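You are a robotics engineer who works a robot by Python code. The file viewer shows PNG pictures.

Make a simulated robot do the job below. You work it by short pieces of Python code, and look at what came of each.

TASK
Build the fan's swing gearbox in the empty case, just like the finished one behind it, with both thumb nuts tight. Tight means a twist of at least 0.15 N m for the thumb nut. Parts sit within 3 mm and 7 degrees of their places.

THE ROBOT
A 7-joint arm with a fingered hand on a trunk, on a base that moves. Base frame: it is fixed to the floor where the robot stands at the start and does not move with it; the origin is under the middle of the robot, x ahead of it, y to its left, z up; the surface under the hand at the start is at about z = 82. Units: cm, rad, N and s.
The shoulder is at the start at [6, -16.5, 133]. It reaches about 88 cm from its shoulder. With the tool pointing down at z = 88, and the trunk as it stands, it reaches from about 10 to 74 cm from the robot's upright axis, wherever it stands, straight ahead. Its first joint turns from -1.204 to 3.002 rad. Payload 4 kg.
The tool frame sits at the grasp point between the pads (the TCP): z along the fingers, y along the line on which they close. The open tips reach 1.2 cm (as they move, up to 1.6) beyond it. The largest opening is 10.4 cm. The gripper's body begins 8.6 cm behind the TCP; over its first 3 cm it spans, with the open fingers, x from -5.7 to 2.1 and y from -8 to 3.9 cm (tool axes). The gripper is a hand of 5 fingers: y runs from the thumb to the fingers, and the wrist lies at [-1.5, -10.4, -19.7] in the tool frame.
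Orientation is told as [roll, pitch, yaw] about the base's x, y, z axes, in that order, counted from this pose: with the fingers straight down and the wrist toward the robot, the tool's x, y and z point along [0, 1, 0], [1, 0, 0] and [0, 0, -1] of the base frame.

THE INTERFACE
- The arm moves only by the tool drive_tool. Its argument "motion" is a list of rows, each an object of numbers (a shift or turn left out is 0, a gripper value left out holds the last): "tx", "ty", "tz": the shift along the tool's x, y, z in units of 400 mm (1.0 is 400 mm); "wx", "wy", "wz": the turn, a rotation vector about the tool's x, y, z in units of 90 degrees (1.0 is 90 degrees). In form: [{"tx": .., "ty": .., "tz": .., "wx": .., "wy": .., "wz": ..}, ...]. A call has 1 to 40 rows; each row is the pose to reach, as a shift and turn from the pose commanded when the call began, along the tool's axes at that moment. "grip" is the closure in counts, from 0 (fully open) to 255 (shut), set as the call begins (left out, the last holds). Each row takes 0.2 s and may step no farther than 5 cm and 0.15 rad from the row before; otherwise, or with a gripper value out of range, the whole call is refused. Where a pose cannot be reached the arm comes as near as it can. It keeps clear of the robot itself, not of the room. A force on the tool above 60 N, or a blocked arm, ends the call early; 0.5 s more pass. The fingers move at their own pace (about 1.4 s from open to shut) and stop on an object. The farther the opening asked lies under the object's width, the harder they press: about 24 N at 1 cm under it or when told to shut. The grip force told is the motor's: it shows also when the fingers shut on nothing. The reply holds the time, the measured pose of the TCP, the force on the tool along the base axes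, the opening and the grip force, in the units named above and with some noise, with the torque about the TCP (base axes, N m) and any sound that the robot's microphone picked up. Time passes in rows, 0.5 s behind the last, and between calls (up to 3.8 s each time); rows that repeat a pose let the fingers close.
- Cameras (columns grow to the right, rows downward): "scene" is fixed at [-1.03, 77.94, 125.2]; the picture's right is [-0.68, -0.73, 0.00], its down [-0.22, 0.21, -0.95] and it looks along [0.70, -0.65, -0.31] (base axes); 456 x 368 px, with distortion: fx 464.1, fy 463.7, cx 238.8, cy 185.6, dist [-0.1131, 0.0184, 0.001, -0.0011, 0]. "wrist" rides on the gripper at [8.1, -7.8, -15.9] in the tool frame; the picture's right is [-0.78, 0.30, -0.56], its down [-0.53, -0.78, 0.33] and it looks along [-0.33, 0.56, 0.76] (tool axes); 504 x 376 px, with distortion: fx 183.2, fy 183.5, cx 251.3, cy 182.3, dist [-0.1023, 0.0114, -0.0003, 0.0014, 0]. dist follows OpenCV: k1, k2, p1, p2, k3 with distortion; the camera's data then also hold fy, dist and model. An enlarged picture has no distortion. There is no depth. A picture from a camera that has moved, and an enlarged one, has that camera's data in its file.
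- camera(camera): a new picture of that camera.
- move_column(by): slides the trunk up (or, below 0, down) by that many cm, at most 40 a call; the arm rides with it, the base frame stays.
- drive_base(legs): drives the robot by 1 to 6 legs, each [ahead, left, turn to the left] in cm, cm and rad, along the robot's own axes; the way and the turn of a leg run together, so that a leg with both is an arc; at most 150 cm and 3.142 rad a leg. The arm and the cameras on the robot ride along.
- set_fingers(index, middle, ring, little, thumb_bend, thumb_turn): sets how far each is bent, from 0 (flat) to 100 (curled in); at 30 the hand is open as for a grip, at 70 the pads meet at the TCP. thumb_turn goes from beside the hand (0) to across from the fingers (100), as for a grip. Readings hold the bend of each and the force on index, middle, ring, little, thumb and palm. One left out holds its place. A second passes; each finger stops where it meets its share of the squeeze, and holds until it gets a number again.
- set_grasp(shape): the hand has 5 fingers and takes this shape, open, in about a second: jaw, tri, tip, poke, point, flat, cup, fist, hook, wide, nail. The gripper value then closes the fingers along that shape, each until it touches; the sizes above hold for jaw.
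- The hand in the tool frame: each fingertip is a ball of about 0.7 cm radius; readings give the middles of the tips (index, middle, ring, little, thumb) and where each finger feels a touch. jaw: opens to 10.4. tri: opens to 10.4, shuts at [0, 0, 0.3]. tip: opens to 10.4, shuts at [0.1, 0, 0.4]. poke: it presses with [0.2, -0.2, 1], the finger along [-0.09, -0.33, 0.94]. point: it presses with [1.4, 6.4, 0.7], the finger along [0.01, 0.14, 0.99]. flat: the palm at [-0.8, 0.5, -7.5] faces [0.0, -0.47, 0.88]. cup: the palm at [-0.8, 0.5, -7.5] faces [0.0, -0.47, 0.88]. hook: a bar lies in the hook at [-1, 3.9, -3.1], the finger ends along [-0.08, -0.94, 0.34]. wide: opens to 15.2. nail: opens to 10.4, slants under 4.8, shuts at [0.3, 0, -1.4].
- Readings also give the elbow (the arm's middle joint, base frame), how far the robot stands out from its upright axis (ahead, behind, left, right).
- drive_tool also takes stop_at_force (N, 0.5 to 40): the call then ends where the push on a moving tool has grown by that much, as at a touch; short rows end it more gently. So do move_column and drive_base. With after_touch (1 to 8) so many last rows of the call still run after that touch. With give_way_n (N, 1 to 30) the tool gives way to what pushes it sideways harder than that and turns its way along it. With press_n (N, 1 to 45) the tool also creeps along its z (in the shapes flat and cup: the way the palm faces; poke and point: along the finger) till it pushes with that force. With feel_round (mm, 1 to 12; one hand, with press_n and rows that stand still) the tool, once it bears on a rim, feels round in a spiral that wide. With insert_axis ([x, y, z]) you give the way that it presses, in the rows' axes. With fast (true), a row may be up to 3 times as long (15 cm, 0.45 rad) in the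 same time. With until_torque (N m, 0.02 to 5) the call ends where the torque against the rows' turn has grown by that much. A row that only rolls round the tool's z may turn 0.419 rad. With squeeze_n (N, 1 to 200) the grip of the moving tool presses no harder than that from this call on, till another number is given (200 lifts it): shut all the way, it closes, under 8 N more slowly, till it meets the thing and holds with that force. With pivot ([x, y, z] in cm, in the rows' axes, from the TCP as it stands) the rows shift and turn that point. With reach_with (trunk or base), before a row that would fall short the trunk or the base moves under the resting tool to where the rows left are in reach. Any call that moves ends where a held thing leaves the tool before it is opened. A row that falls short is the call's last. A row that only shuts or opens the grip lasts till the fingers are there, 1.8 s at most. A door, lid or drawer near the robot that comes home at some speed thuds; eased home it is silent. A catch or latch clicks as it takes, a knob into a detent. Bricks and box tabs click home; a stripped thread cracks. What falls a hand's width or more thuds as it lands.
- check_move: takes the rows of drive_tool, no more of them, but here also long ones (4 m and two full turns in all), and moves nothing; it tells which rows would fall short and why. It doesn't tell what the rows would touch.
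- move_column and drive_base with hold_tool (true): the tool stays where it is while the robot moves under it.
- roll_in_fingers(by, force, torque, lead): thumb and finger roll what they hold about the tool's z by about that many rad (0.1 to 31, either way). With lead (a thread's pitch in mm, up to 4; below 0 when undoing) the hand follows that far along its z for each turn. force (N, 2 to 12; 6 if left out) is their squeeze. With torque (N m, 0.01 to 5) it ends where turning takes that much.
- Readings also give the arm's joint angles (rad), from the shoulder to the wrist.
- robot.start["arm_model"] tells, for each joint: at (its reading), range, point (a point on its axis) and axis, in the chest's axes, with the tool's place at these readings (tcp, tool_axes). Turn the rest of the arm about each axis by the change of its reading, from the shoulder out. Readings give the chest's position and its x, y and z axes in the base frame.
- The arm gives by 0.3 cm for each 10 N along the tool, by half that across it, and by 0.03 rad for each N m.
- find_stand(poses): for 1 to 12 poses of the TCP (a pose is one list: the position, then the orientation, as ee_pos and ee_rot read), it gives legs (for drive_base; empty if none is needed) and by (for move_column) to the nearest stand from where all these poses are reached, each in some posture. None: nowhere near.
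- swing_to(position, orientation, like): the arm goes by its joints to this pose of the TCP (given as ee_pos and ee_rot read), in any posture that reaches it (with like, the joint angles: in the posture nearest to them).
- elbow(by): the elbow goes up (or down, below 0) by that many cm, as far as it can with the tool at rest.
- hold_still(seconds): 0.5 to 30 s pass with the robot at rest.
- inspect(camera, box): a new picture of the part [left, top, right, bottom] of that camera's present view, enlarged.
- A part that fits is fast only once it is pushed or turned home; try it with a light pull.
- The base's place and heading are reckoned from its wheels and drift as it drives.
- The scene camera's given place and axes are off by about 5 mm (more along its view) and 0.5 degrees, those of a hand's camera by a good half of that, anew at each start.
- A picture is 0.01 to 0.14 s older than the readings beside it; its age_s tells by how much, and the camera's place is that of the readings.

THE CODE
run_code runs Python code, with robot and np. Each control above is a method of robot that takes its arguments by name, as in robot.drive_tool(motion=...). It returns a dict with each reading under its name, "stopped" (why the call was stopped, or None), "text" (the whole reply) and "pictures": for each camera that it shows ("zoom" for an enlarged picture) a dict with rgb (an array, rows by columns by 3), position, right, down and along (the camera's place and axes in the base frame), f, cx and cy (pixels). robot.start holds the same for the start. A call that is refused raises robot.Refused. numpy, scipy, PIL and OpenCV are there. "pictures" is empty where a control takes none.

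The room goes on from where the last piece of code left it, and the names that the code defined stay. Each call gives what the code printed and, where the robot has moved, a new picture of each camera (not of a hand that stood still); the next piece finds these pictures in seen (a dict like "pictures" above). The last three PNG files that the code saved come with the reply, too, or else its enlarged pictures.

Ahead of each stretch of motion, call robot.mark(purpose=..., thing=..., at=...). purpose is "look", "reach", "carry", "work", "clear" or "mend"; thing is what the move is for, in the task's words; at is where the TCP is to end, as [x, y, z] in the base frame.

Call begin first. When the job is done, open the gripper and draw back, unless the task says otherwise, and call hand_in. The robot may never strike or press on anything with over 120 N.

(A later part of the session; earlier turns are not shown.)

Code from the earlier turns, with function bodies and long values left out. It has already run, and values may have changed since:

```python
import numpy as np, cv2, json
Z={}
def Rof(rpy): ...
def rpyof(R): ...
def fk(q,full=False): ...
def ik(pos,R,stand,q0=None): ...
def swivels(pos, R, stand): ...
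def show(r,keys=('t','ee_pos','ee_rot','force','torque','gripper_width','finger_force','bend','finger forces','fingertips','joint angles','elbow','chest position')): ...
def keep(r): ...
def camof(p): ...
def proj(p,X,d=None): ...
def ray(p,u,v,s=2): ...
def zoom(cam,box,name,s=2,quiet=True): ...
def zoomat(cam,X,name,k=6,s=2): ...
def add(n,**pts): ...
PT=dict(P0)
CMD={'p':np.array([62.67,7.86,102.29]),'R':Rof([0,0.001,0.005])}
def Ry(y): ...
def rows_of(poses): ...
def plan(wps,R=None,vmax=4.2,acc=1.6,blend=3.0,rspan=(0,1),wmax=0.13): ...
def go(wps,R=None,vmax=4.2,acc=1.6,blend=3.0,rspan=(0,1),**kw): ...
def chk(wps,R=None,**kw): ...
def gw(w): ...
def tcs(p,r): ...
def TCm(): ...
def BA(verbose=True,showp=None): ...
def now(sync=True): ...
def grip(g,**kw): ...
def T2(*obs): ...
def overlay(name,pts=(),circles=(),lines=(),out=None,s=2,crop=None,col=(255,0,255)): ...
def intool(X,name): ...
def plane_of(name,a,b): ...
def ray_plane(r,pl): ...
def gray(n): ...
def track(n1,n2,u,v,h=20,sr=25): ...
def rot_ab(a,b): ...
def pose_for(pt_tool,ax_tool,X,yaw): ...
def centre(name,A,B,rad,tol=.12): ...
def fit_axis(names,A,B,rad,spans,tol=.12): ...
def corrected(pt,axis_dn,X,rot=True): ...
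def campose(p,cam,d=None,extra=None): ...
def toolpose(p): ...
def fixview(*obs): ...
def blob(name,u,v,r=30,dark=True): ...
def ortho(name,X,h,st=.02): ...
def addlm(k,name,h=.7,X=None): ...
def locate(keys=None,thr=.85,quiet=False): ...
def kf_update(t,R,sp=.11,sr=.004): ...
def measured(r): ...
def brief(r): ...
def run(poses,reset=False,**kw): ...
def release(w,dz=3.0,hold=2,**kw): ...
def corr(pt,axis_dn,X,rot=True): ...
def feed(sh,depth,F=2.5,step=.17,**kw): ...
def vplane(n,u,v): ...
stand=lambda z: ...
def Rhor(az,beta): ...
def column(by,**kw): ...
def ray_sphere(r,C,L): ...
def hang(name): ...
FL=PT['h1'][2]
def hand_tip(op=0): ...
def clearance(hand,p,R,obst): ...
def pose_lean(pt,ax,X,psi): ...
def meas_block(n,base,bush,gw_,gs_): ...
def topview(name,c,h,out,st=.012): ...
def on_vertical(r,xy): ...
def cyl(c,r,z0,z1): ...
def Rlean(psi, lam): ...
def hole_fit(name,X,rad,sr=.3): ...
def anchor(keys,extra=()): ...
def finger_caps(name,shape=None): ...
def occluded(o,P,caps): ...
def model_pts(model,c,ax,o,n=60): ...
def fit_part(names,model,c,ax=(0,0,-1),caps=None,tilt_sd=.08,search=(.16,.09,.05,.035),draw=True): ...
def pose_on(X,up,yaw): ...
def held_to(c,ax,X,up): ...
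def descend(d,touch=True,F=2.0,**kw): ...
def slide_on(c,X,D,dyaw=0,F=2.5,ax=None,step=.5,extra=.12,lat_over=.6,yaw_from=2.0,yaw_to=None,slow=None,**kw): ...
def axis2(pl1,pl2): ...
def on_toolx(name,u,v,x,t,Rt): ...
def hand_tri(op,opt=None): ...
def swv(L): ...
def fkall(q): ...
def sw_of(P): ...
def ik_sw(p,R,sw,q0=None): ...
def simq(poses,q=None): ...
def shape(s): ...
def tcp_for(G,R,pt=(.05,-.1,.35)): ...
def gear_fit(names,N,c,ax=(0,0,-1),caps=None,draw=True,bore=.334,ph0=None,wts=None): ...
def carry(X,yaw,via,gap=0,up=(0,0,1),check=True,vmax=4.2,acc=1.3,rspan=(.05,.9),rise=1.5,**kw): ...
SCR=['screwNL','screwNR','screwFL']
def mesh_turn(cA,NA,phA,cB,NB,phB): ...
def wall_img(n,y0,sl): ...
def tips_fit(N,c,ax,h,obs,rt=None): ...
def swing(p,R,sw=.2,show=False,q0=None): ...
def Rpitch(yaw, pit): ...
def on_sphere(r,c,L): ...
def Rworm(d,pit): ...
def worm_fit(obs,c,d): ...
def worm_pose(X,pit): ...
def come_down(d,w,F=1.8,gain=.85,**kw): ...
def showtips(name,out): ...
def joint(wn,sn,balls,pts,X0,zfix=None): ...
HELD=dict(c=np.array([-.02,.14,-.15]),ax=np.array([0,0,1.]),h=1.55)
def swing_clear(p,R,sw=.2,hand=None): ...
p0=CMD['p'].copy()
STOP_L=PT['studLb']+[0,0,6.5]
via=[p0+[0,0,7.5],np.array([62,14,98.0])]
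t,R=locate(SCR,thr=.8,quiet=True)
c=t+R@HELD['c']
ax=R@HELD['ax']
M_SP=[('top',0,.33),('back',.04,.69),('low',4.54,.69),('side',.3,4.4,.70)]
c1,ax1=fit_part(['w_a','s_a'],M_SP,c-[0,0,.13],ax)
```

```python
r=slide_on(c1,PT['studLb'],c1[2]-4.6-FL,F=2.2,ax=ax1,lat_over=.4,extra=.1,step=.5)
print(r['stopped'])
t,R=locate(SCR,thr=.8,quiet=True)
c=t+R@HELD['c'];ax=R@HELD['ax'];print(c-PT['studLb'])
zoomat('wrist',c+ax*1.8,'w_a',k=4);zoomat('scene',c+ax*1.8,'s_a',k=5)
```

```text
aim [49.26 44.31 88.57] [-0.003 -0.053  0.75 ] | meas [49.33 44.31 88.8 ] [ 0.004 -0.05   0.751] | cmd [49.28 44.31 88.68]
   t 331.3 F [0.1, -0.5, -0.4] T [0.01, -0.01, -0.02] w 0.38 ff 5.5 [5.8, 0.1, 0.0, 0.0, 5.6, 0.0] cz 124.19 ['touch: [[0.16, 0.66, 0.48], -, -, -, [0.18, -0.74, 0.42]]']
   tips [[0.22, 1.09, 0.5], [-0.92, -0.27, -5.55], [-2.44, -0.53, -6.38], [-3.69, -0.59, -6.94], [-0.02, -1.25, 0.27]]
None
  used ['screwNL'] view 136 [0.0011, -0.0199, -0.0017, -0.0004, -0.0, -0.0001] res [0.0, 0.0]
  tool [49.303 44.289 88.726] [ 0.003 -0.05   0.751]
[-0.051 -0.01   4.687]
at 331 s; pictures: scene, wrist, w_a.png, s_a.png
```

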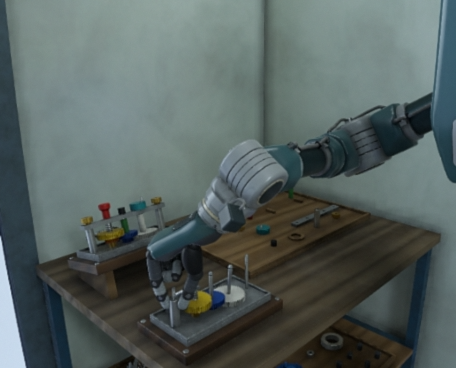

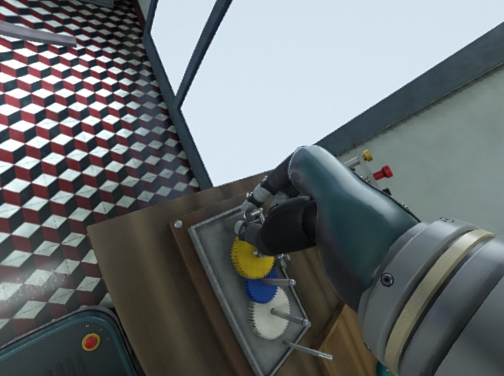

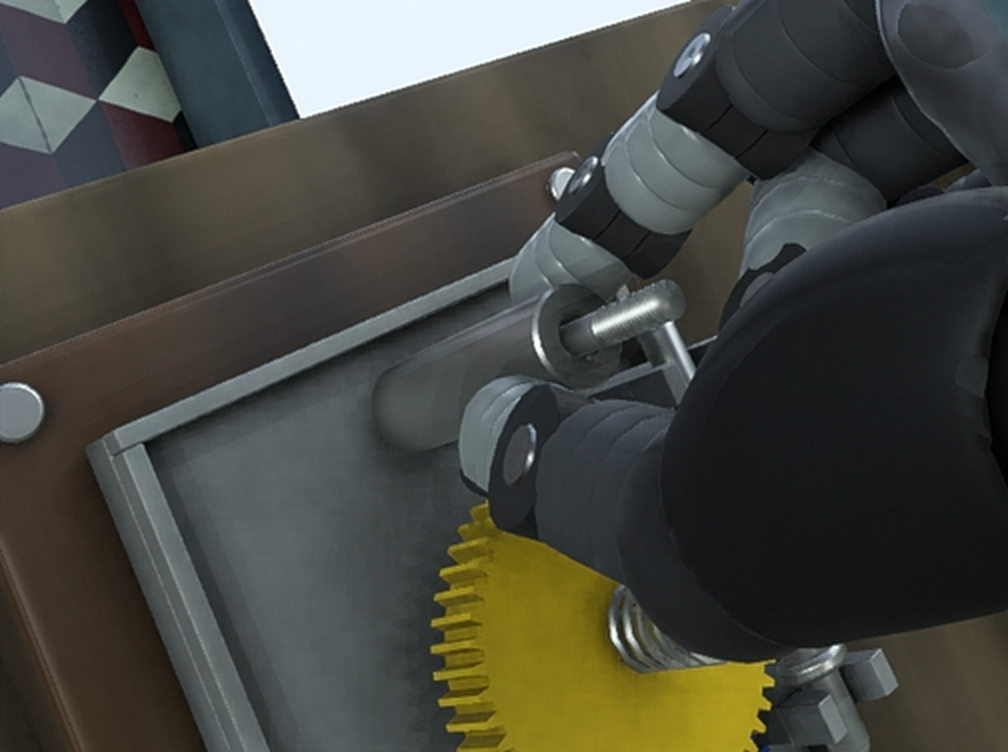

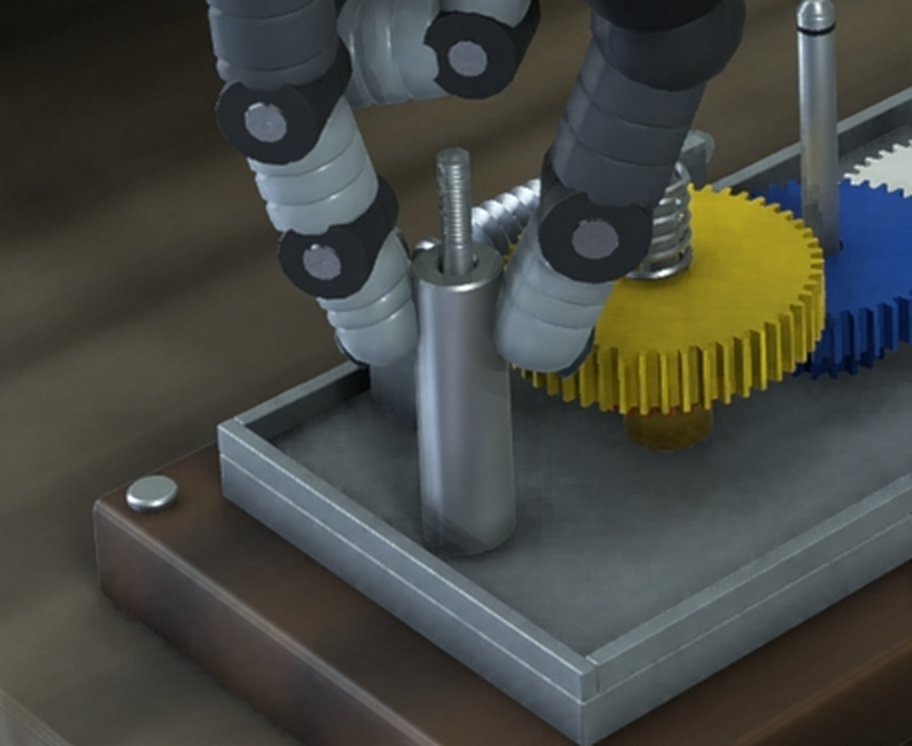

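```python
def leave(w,rise,to,R2,hold=2):
    p0,R=CMD['p'].copy(),CMD['R']
    ps=[(p0,R)]*hold+plan([p0+[0,0,rise],to],R2,vmax=3.6,acc=1.0,blend=2.0,rspan=(.4,1))
    return run(ps,grip=gw(w),squeeze_n=20)
robot.mark(purpose='clear',thing='spacer',at=[51,30,96.5])
leave(2.5,6.5,np.array([51,30,96.5]),Ry(.6))
PT['gsl']=np.array([80.09,-16.57,85.56])
Rg=Ry(-.15);pg=tcp_for(PT['gsl']-[0,0,.8],Rg)
b=swing_clear(pg+[0,0,3.2],Rg);print(b)
if b[0]>1.5:
    robot.mark(purpose='reach',thing='green sleeve',at=[float(v) for v in pg])
    swing(pg+[0,0,3.2],Rg,.2)
    zoomat('scene',PT['h1']+[0,0,3],'s_b',k=4)
    zoomat('wrist',PT['gsl']+[0,0,.5],'w_a',k=5);zoomat('scene',PT['gsl']+[0,0,.5],'s_a',k=8)
    for n in ['w_a','s_a']: print(n,2*proj(Z[n],PT['gsl']))
```

```text
aim [51.  30.  96.5] [0.  0.  0.6] | meas [51.06 29.87 96.48] [ 0.001 -0.004  0.604] | cmd [51.01 29.96 96.49]
   t 335.5 F [-1.0, 0.0, -0.3] T [0.02, -0.01, 0.0] w 2.67 ff 0.0 [0.0, 0.1, 0.0, 0.1, 0.1, 0.0] cz 124.28 []
   tips [[0.02, 1.94, 0.37], [-0.94, -0.35, -4.77], [-2.46, -0.69, -5.59], [-3.62, -0.75, -6.26], [-0.07, -2.08, 0.29]]
(4.44, 'thumb', 'stR', np.float64(0.0))
swing meas [ 80.12 -16.57  88.33] [-0.     0.004 -0.147] elbow [38.76, -11.19, 99.88] None
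   t 339.1 F [0.0, 0.9, -0.2] T [-0.02, -0.02, 0.0] w 2.67 ff 0.0 [0.1, 0.0, 0.0, 0.0, 0.0, 0.0] cz 124.15 []
   tips [[0.02, 1.94, 0.37], [-0.94, -0.35, -4.77], [-2.46, -0.69, -5.59], [-3.62, -0.75, -6.26], [-0.07, -2.08, 0.29]]
w_a [487.841 371.382]
s_a [446.249 399.584]
at 339 s; pictures: scene, wrist, s_b.png, w_a.png, s_a.png
```

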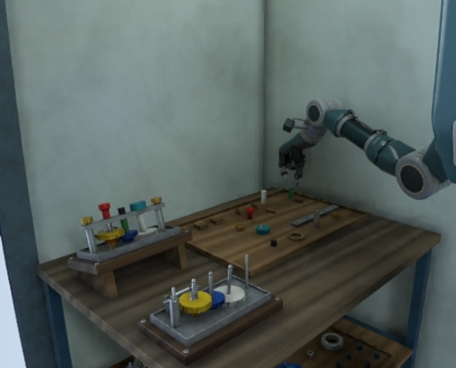

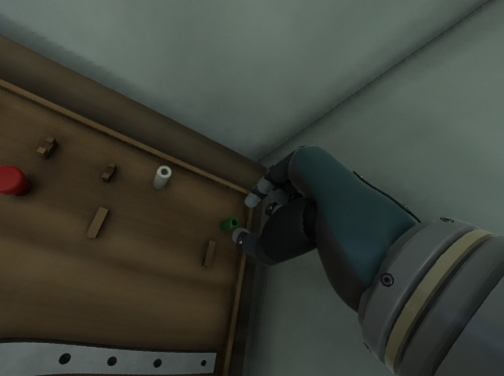

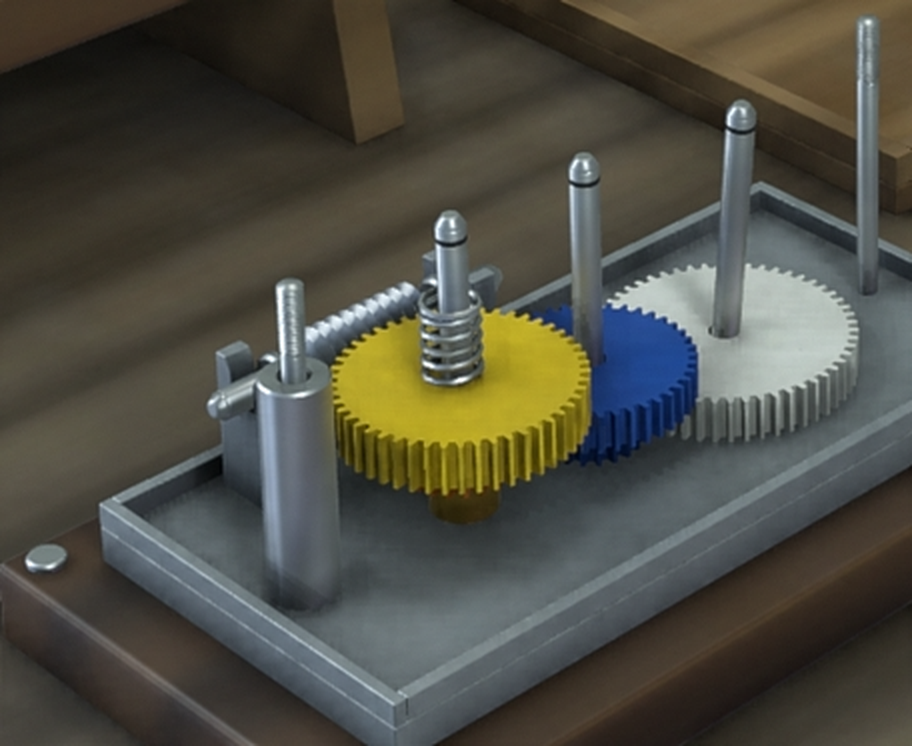

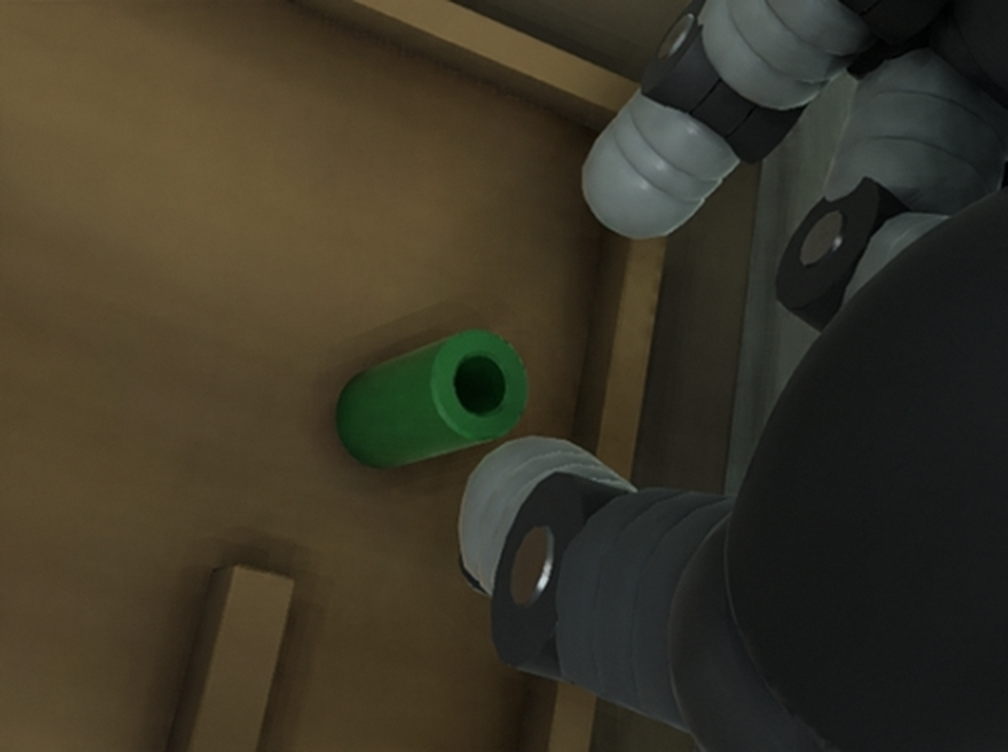

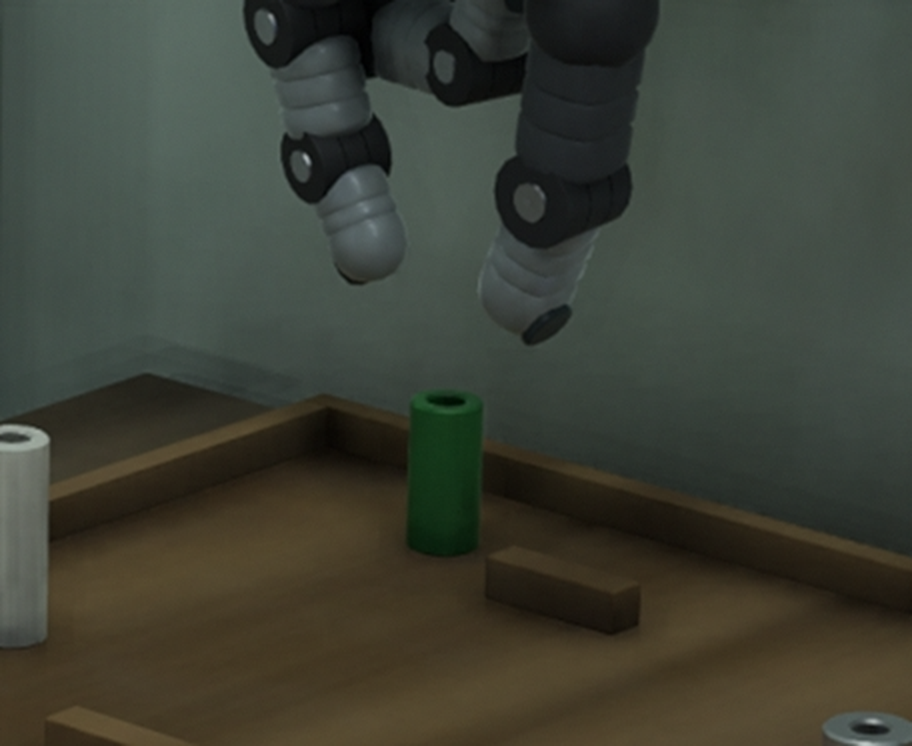

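```python
t,R,X,P,Bt=joint('w_a','s_a',[(0,(639,182),(369,244)),(4,(531,508),(524,289))],[(85.56,(480,384),(446.5,400))],PT['gsl'])
print(intool(X,'w_a'));PT['gsl']=X.copy()
d=tcp_for(X-[0,0,.75],R,(.04,-.08,.35))-t;print(d)
p0=CMD['p'].copy();D=-d[2];lat=d*[.9,.9,0]
run([(p0+lat*min(1,z/1.2)-[0,0,z],CMD['R']) for z in (.15,.45,.85,1.3,1.8,2.3,D-.4,D-.14,D)],stop_at_force=1.8)
zoomat('wrist',PT['gsl']+[0,0,-.8],'w_a',k=5);zoomat('scene',PT['gsl']+[0,0,-.3],'s_a',k=8)
for n in ['w_a','s_a']: print(n,2*proj(Z[n],PT['gsl']))
```

```text
tool [ 80.21 -16.51  88.36] part [ 80.02 -16.52  85.57] balls [[0.06, 1.85, 0.39], [0.04, -2.06, 0.3]] part in tool [-0.03 -0.19  0.34] contact z 88.02 rms 0.59
[-0.034 -0.178  2.787]
[-0.116 -0.057 -3.187]
aim [ 80.08 -16.69  85.12] [ 0.    0.   -0.15] | meas [ 80.06 -16.61  85.25] [-0.     0.006 -0.148] | cmd [ 80.07 -16.66  85.17]
   t 341.2 F [0.3, -0.8, -0.1] T [0.01, -0.01, 0.01] w 2.67 ff 0.1 [0.0, 0.0, 0.0, 0.0, 0.1, 0.0] cz 124.15 []
   tips [[0.02, 1.94, 0.37], [-0.94, -0.35, -4.77], [-2.46, -0.69, -5.59], [-3.62, -0.75, -6.26], [-0.07, -2.08, 0.29]]
w_a [551.603 356.951]
s_a [447.294 352.344]
at 341 s; pictures: scene, wrist, w_a.png, s_a.png
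```

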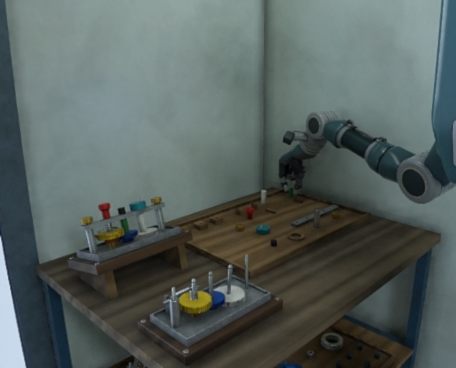

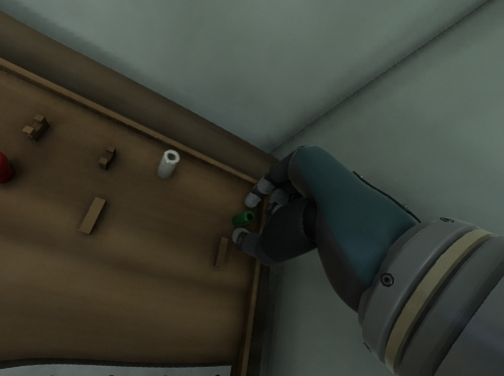

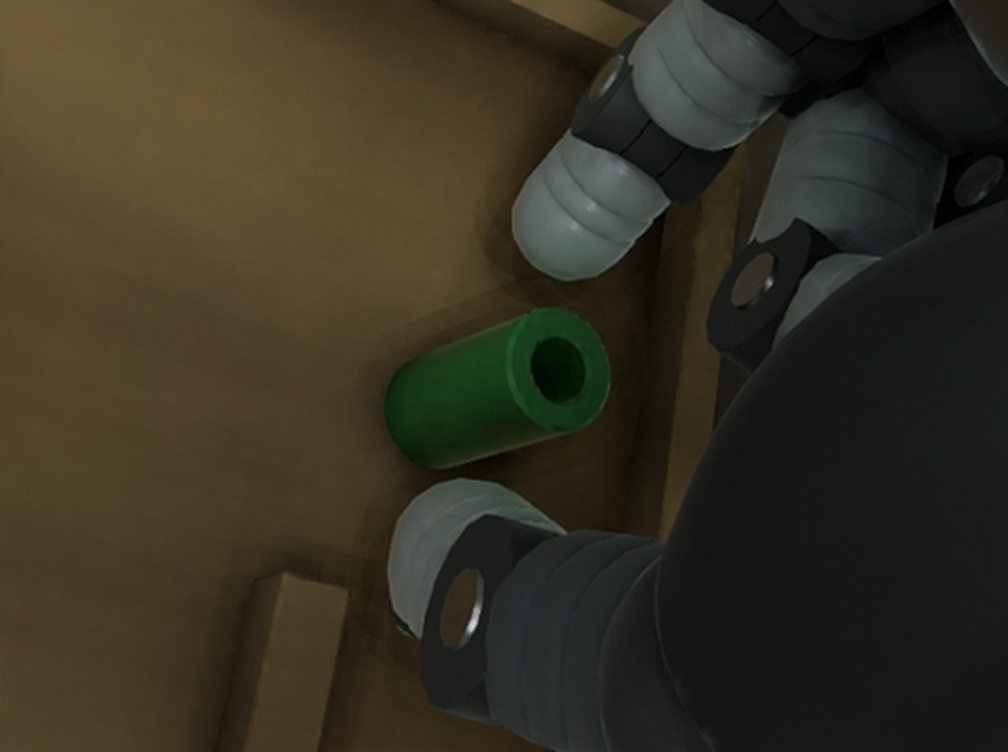

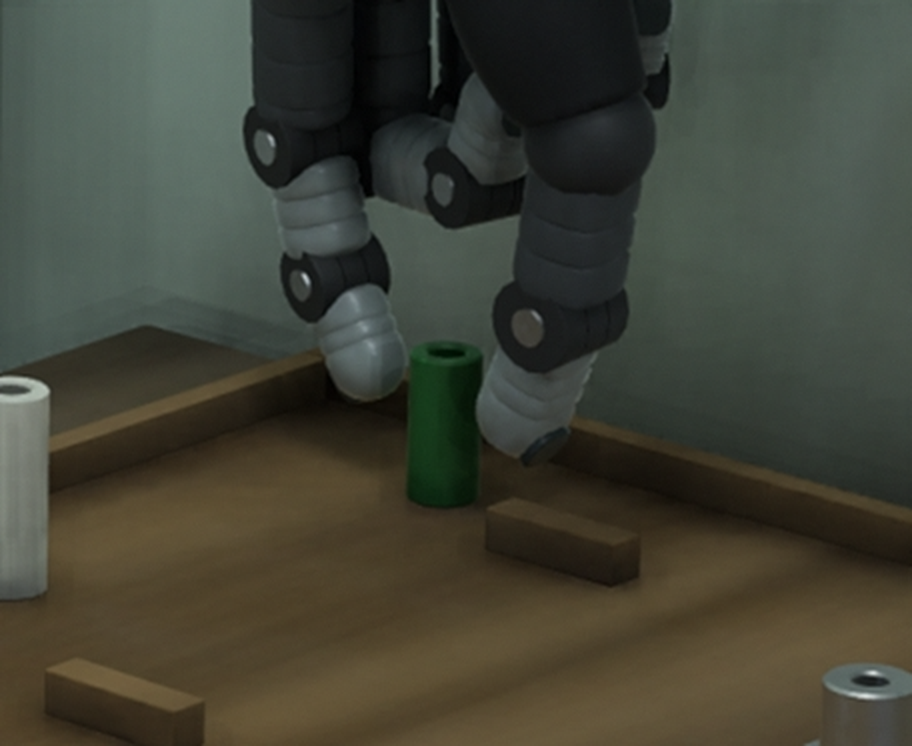

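```python
t,R,X,P,Bt=joint('w_a','s_a',[(0,(569,223),(368,363)),(4,(460,551),(522,409))],[(85.56,(558,369),(446.5,352))],PT['gsl'])
print(intool(X,'w_a'))
if abs(P[0]-.04)<.07 and abs(P[1]+.1)<.2:
    grip(255,squeeze_n=4.5)
    zoomat('wrist',PT['gsl']+[0,0,-.8],'w_a',k=5);zoomat('scene',PT['gsl']+[0,0,-.3],'s_a',k=8)
```

```text
tool [ 80.14 -16.52  85.3 ] part [ 80.06 -16.57  85.56] balls [[0.05, 1.85, 0.39], [0.03, -2.06, 0.3]] part in tool [-0.06 -0.07  0.34] contact z 84.96 rms 0.7
[-0.063 -0.075 -0.259]
at 341 s; pictures: none, as the robot has not moved
```

```python
run([(CMD['p']+CMD['R']@[-.09,0,.17],CMD['R'])],stop_at_force=2)
zoomat('wrist',PT['gsl']+[0,0,-.8],'w_a',k=5);zoomat('scene',PT['gsl']+[0,0,-.3],'s_a',k=8)
for n in ['w_a','s_a']: print(n,2*proj(Z[n],PT['gsl']))
```

```text
aim [ 80.05 -16.75  85.  ] [ 0.     0.002 -0.149] | meas [ 80.02 -16.76  84.99] [-0.001  0.005 -0.148] | cmd [ 80.05 -16.75  85.  ]
   t 341.7 F [0.2, -0.3, 0.1] T [0.01, 0.02, -0.03] w 2.67 ff 0.1 [0.0, 0.0, 0.0, 0.1, 0.1, 0.0] cz 124.15 []
   tips [[0.02, 1.94, 0.37], [-0.94, -0.35, -4.77], [-2.46, -0.69, -5.59], [-3.62, -0.75, -6.26], [-0.07, -2.08, 0.29]]
w_a [544.442 355.361]
s_a [447.294 352.344]
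at 342 s; pictures: scene, wrist, w_a.png, s_a.png
```

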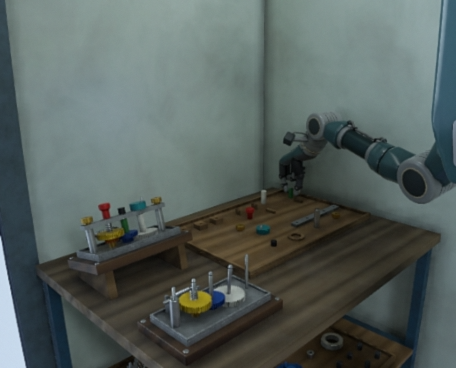

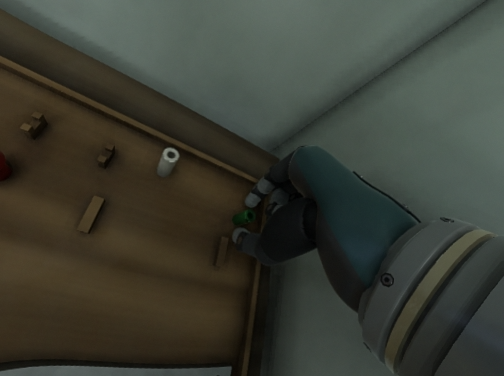

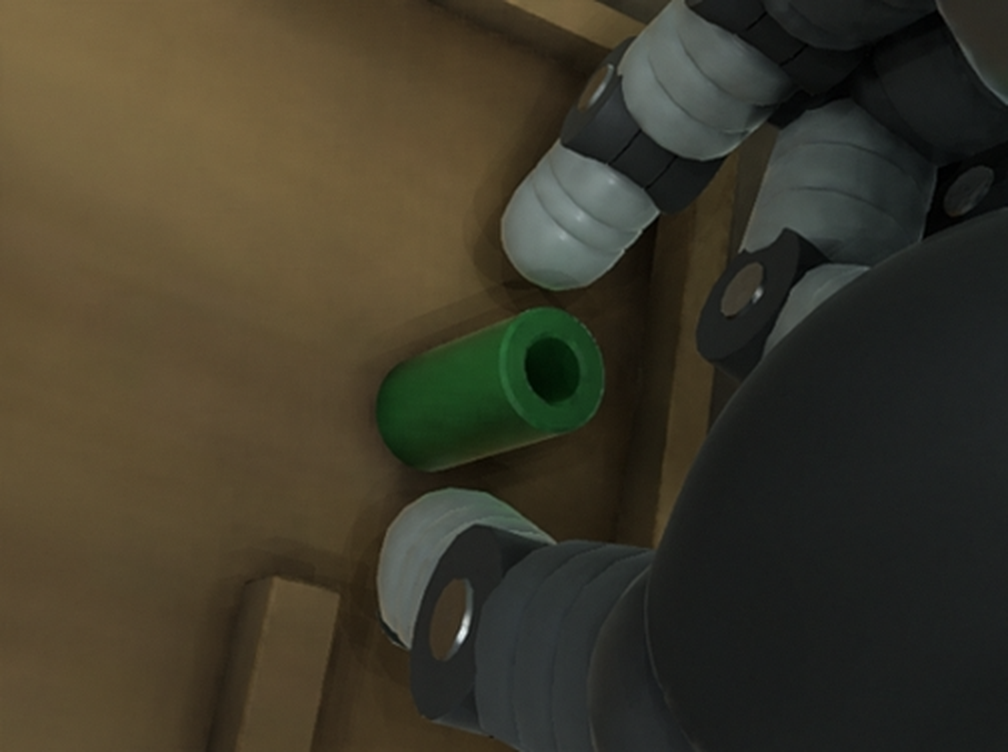

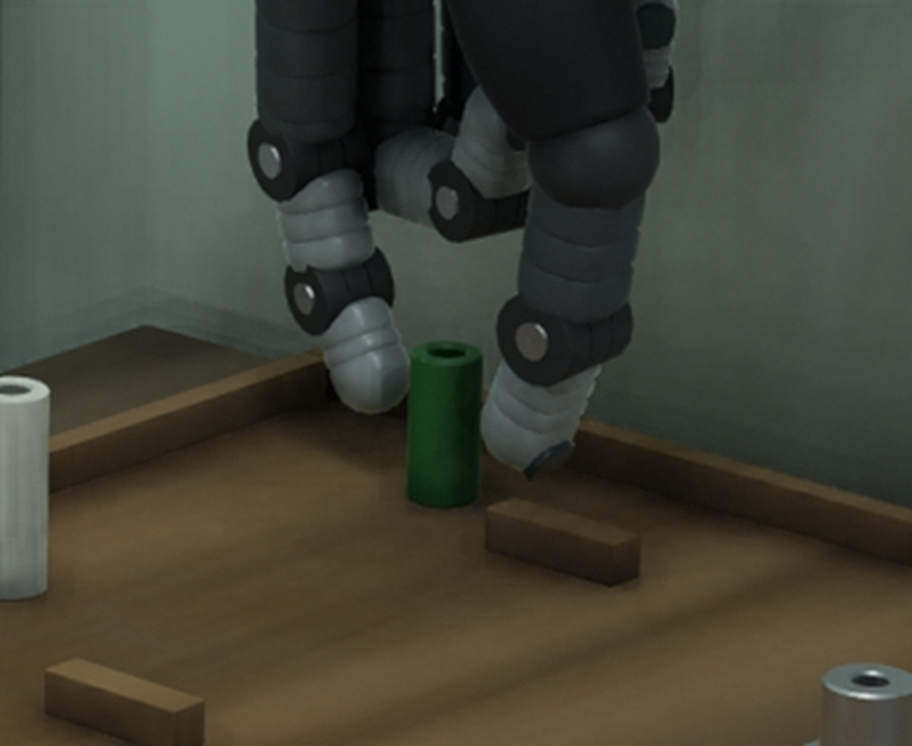

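```python
t,R,X,P,Bt=joint('w_a','s_a',[(0,(558,233),(372,376)),(4,(449,561),(526,422))],[(85.56,(553,369),(446.5,352))],PT['gsl'])
Pt=intool(X,'w_a');print(Pt)
if abs(P[0]-.04)<.07 and abs(P[1]+.1)<.2:
    grip(255,squeeze_n=4.5)
    zoomat('wrist',PT['gsl']+[0,0,-.8],'w_a',k=5);zoomat('scene',PT['gsl']+[0,0,-.3],'s_a',k=8)
    HELD.update(c=np.array([Pt[0],-.08,Pt[2]+.05]),ax=np.array([0,-.02,1.]),h=2.72)
    p0=CMD['p'].copy();via=[p0+[0,0,7.5],np.array([62,12,96.0])]
    H2T=PT['h2']+[0,-.045,6.32]
    carry(H2T,.7,via,gap=.6,check=True,rspan=(.12,.9))
```

```text
tool [ 80.14 -16.65  85.03] part [ 80.08 -16.59  85.56] balls [[0.05, 1.85, 0.39], [0.04, -2.07, 0.3]] part in tool [ 0.05 -0.07  0.34] contact z 84.69 rms 0.72
[ 0.049 -0.077 -0.522]
aim [ 80.05 -16.75  85.  ] [ 0.     0.002 -0.149] | meas [ 80.01 -16.78  85.  ] [-0.001  0.005 -0.148] | cmd [ 80.05 -16.75  85.  ]
   t 343.0 F [-0.2, -0.1, -0.1] T [-0.02, -0.01, 0.02] w 0.9 ff 4.4 [3.8, 0.0, 0.0, 0.0, 3.8, 0.0] cz 124.15 ['mean force: [-0.07, 0.03, 0.25]', 'touch: [[0.1, 0.36, 0.36], -, -, -, [0.11, -0.78, 0.31]]']
   tips [[0.1, 0.9, 0.33], [-0.97, -0.34, -4.88], [-2.48, -0.59, -5.67], [-3.61, -0.84, -6.46], [0.01, -1.34, 0.31]]
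rows 20 elbow y min -11.4 z min 92.9 q end [ 0.31 -0.23 -0.87  1.94 -0.05 -1.66  0.2 ]
every row is in reach
fingertips at the last pose, as now bent (base frame): [[50.4, 37.7, 93.2], [49.9, 36.0, 98.5], [50.7, 34.6, 99.3], [51.3, 33.7, 100.0], [48.7, 36.1, 93.3]]
at 343 s; pictures: scene, wrist, w_a.png, s_a.png
```

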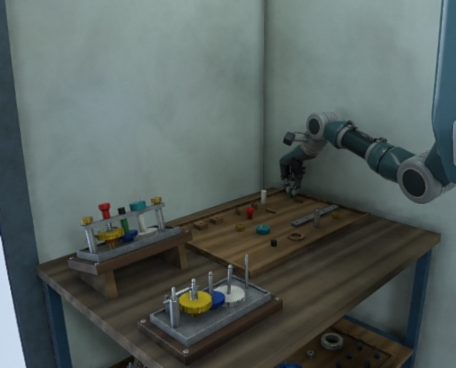

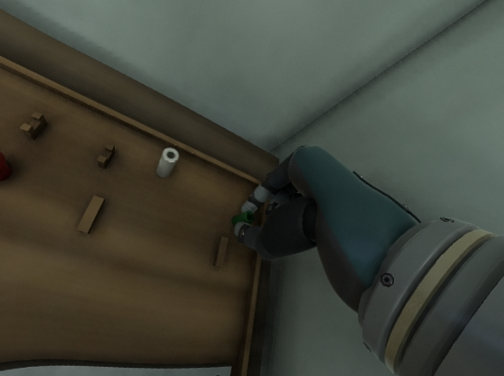

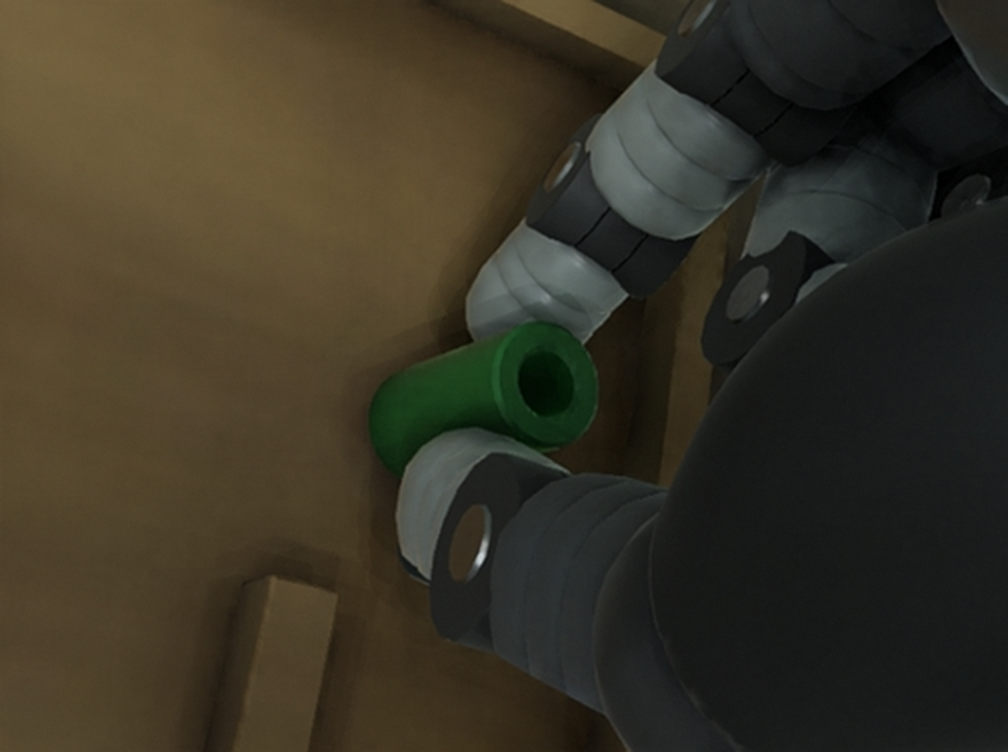

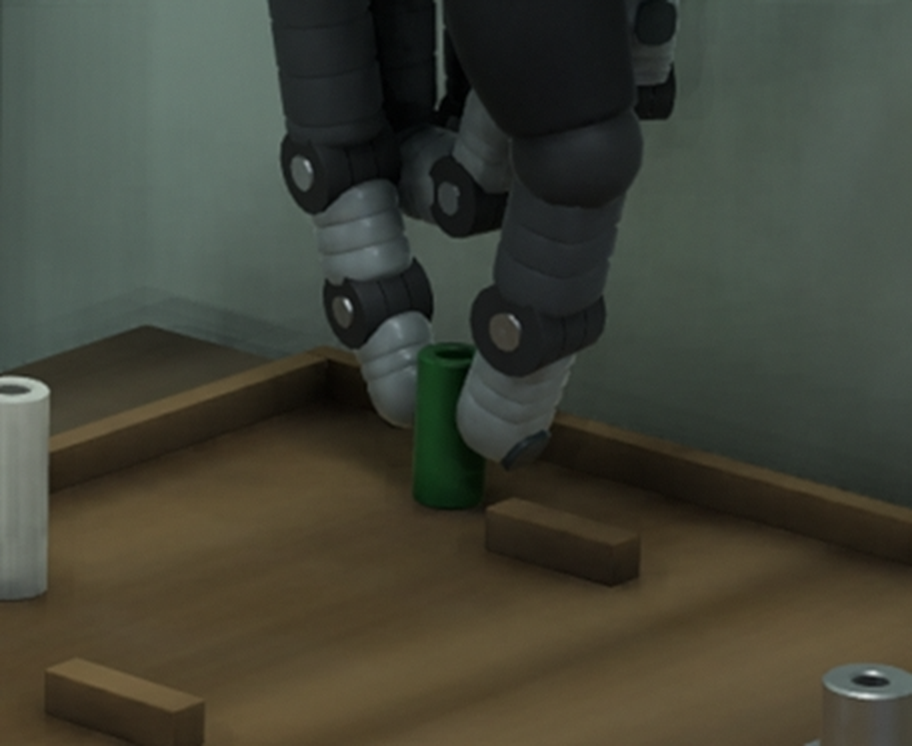

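```python
HELD.update(c=np.array([.06,-.22,-.48]),ax=np.array([0,-.01,1.]),h=2.72)
robot.mark(purpose='carry',thing='green sleeve',at=[49.8,37.2,88.85])
carry(H2T,.7,via,gap=.6,check=False,rspan=(.12,.9))
t,R=locate(SCR,thr=.8,quiet=True)
c=t+R@HELD['c'];ax=R@HELD['ax']
zoomat('wrist',c+ax*2.2,'w_a',k=5);zoomat('scene',c+ax*2.2,'s_a',k=6)
M_G=[('top',0,.33),('back',.06,.63),('low',2.66,.63),('side',.3,2.5,.64)]
c1,ax1=fit_part(['w_a','s_a'],M_G,c,ax)
print('bottom',c1+ax1*2.72-H2T,'top',c1-H2T,2*proj(Z['s_a'],H2T))
```

```text
rows 20 elbow y min -11.4 z min 93.0 q end [ 0.31 -0.23 -0.86  1.93 -0.04 -1.67  0.2 ]
aim [49.83 37.13 93.75] [-0.   -0.01  0.7 ] | meas [49.96 37.16 93.72] [-0.002 -0.007  0.696] | cmd [49.93 37.17 93.71]
   t 348.2 F [-0.6, 0.1, 0.1] T [-0.02, 0.0, 0.01] w 0.5 ff 4.7 [4.6, 0.1, 0.1, 0.1, 4.7, 0.1] cz 124.31 ['touch: [[0.07, 0.39, 0.45], -, -, -, [-0.04, -0.75, 0.25]]']
   tips [[0.07, 0.76, 0.52], [-0.85, -0.35, -5.61], [-2.49, -0.57, -6.27], [-3.63, -0.75, -6.91], [0.01, -1.34, 0.31]]
  used ['screwNL', 'screwNR', 'screwFL'] view 142 [-0.019, -0.0504, -0.006, -0.0009, -0.0006, 0.0007] res [-0.7, 0.6, -0.0, -0.3, 0.8, -0.2]
  tool [49.917 37.161 93.727] [-0.004 -0.005  0.696]
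  fit [49.701 37.088 94.194] axis [-0.009 -0.035 -0.999] tilt deg 2.1 n [121, 127] inl 0.91
bottom [ 0.06  -0.04   0.572] top [0.086 0.055 3.29 ] [464.401 444.033]
at 348 s; pictures: scene, wrist, w_a.png, s_a.png
```

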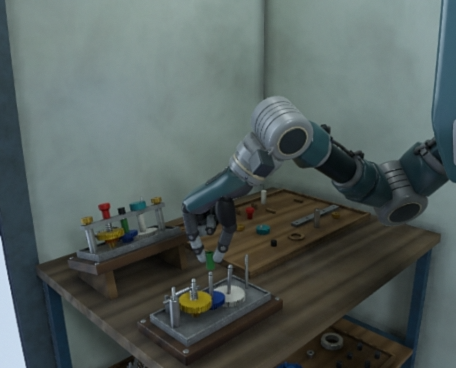

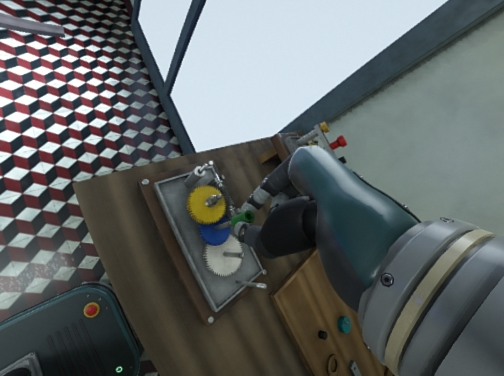

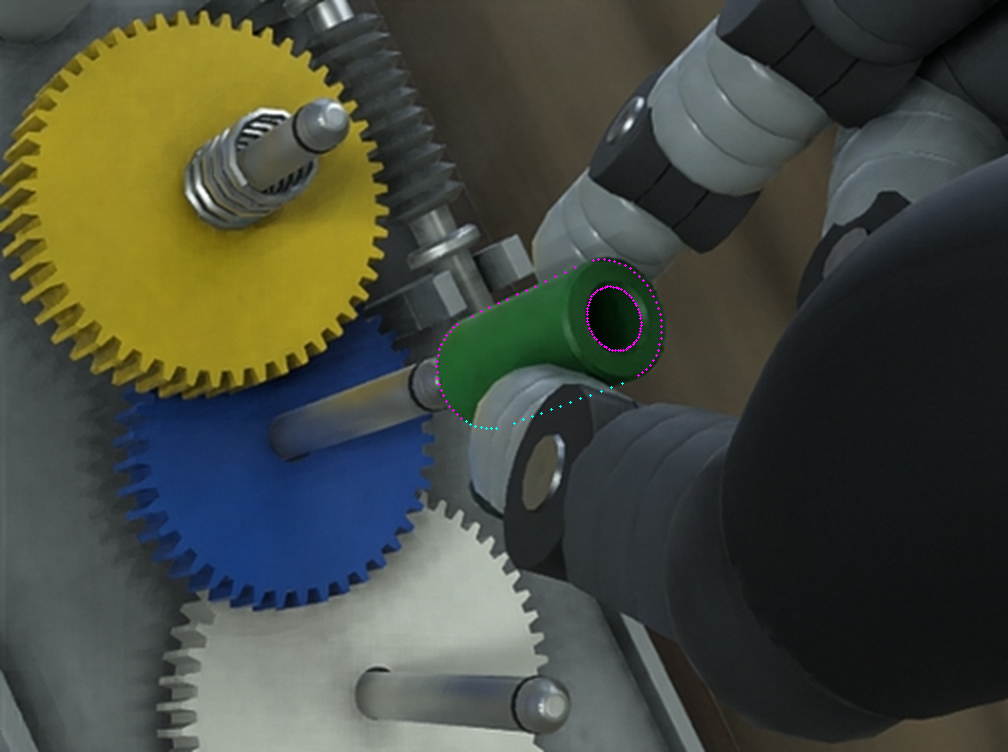

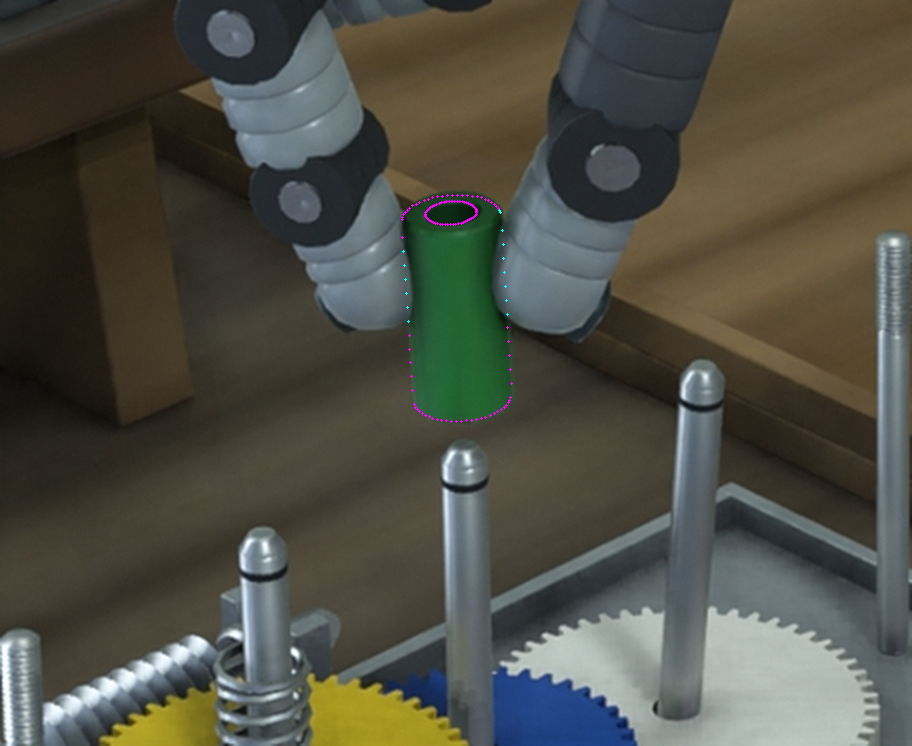

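```python
H3T=T2(('w_a',553,705),('s_a',703,365))[0];print('h3',H3T-PT['h3'],'h1',T2(('w_a',331,121),('s_a',262,533))[0]-PT['h1'])
r=slide_on(c1,PT['h2']+[0,-.02,0],c1[2]-(FL+1.8+2.72+.15),F=2.0,ax=ax1,lat_over=.6,extra=0,step=.5)
print(r['stopped'])
t,R=locate(SCR,thr=.8,quiet=True)
c=t+R@HELD['c'];ax=R@HELD['ax'];print(c-PT['h2'])
zoomat('wrist',c+ax*.5,'w_a',k=4);zoomat('scene',c+ax*.5,'s_a',k=6)
for n in ['w_a','s_a']: print(n,2*proj(Z[n],PT['h2']+[0,0,6.33]))
```

```text
h3 [-0.678 -0.044  6.348] h1 [0.054 0.004 6.312]
aim [49.85 37.16 88.83] [ 0.02  -0.039  0.698] | meas [49.85 37.02 88.68] [ 0.017 -0.04   0.696] | cmd [49.85 37.12 88.76]
   t 351.5 F [-0.2, -0.9, -0.2] T [0.03, -0.02, -0.01] w 0.49 ff 5.1 [5.0, 0.0, 0.0, 0.0, 4.9, 0.1] cz 124.31 ['touch: [[0.09, 0.42, 0.53], -, -, -, [-0.01, -0.81, 0.28]]']
   tips [[0.11, 0.9, 0.55], [-0.85, -0.35, -5.61], [-2.49, -0.57, -6.27], [-3.63, -0.75, -6.91], [0.01, -1.34, 0.31]]
None
  used ['screwNL', 'screwNR'] view 143 [-0.0855, 0.0235, 0.0295, 0.0002, 0.0017, 0.0014] res [-0.3, -0.1, 0.1, 0.1]
  tool [49.792 36.989 88.692] [ 0.018 -0.04   0.696]
[-0.039 -0.203  4.58 ]
w_a [609.581 305.46 ]
s_a [438.079 227.509]
at 352 s; pictures: scene, wrist, w_a.png, s_a.png
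```

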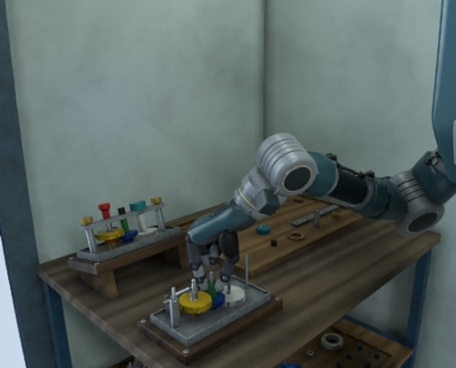

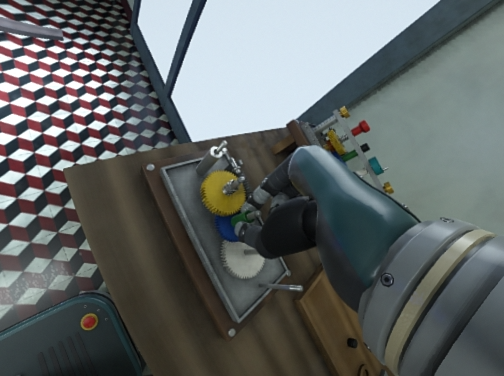

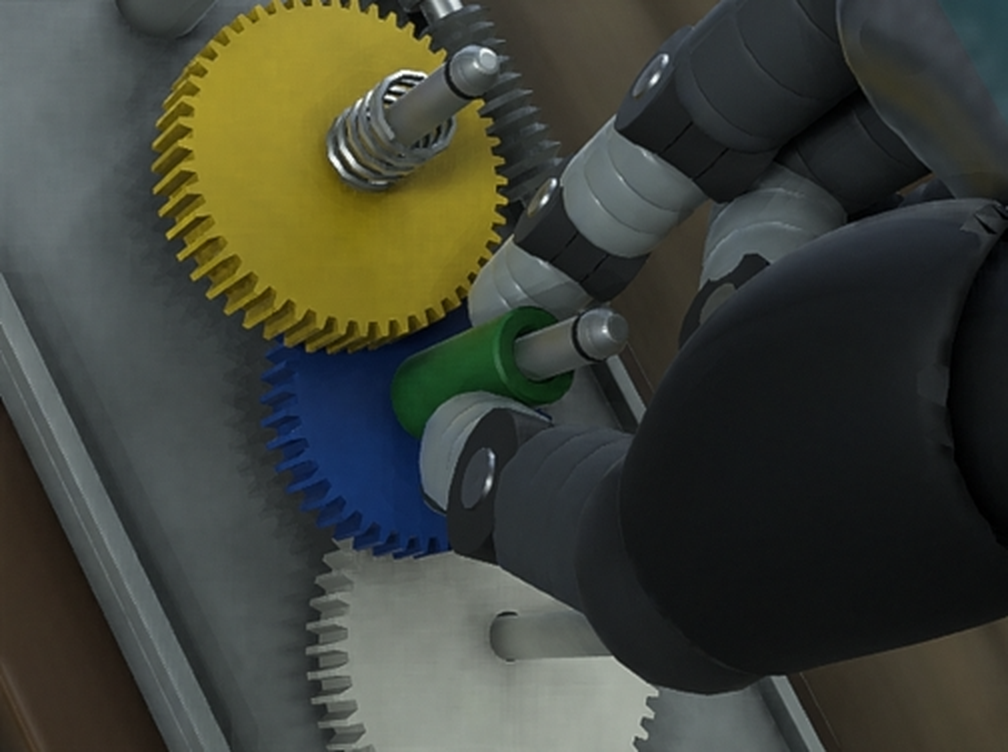

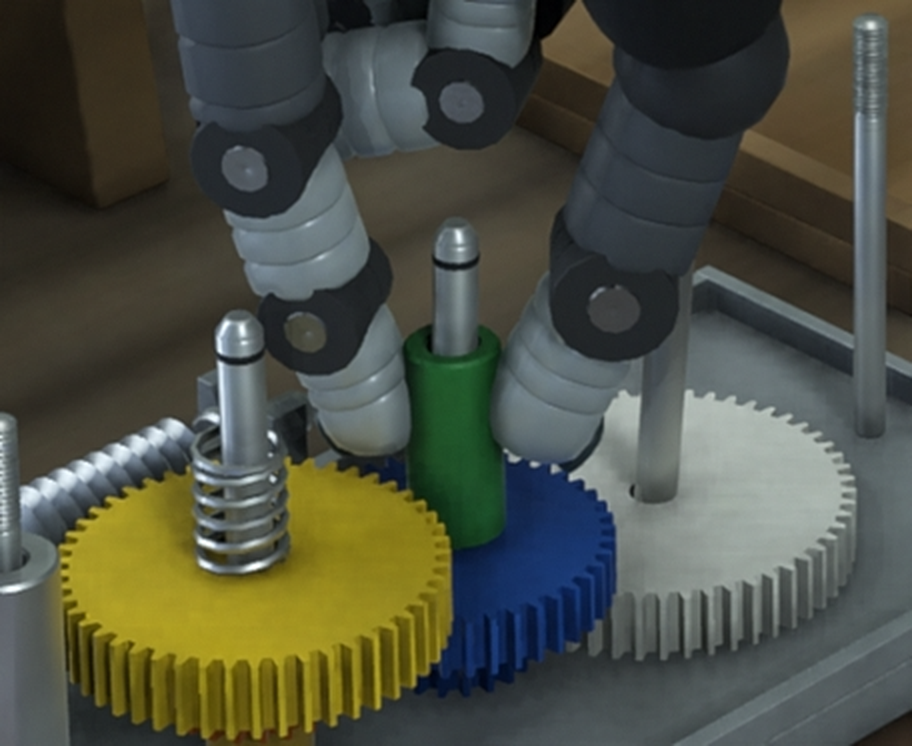

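```python
X,e=T2(('w_a',611,331),('s_a',455,222));o=X-PT['h2'];print(o,e)
run([(CMD['p']+[-o[0]*.6,-o[1]*.62,0],CMD['R'])],stop_at_force=2.5)
t,R=locate(SCR,thr=.8,quiet=True)
zoomat('wrist',c+ax*.5,'w_a',k=4);zoomat('scene',c+ax*.5,'s_a',k=6)
for n in ['w_a','s_a']: print(n,2*proj(Z[n],PT['h2']+[0,0,6.33]))
```

```text
[-0.089 -0.257  6.32 ] [0.045 0.045]
aim [49.9  37.27 88.76] [ 0.019 -0.039  0.698] | meas [49.83 37.17 88.71] [ 0.017 -0.04   0.696] | cmd [49.9  37.27 88.76]
   t 352.0 F [-0.6, 0.1, 1.1] T [-0.01, 0.03, -0.03] w 0.49 ff 4.9 [4.9, 0.0, 0.1, 0.0, 4.9, 0.1] cz 124.31 ['touch: [[0.08, 0.35, 0.41], -, -, -, [-0.02, -0.7, 0.31]]']
   tips [[0.11, 0.9, 0.55], [-0.85, -0.35, -5.61], [-2.49, -0.57, -6.27], [-3.63, -0.75, -6.91], [0.01, -1.34, 0.31]]
  used ['screwNL', 'screwNR'] view 144 [-0.0363, -0.0148, -0.0012, -0.0008, 0.0008, 0.0011] res [-0.2, 0.1, 0.1, -0.0]
  tool [49.804 37.16  88.656] [ 0.017 -0.039  0.697]
w_a [608.501 302.628]
s_a [438.079 227.509]
at 352 s; pictures: scene, wrist, w_a.png, s_a.png
```

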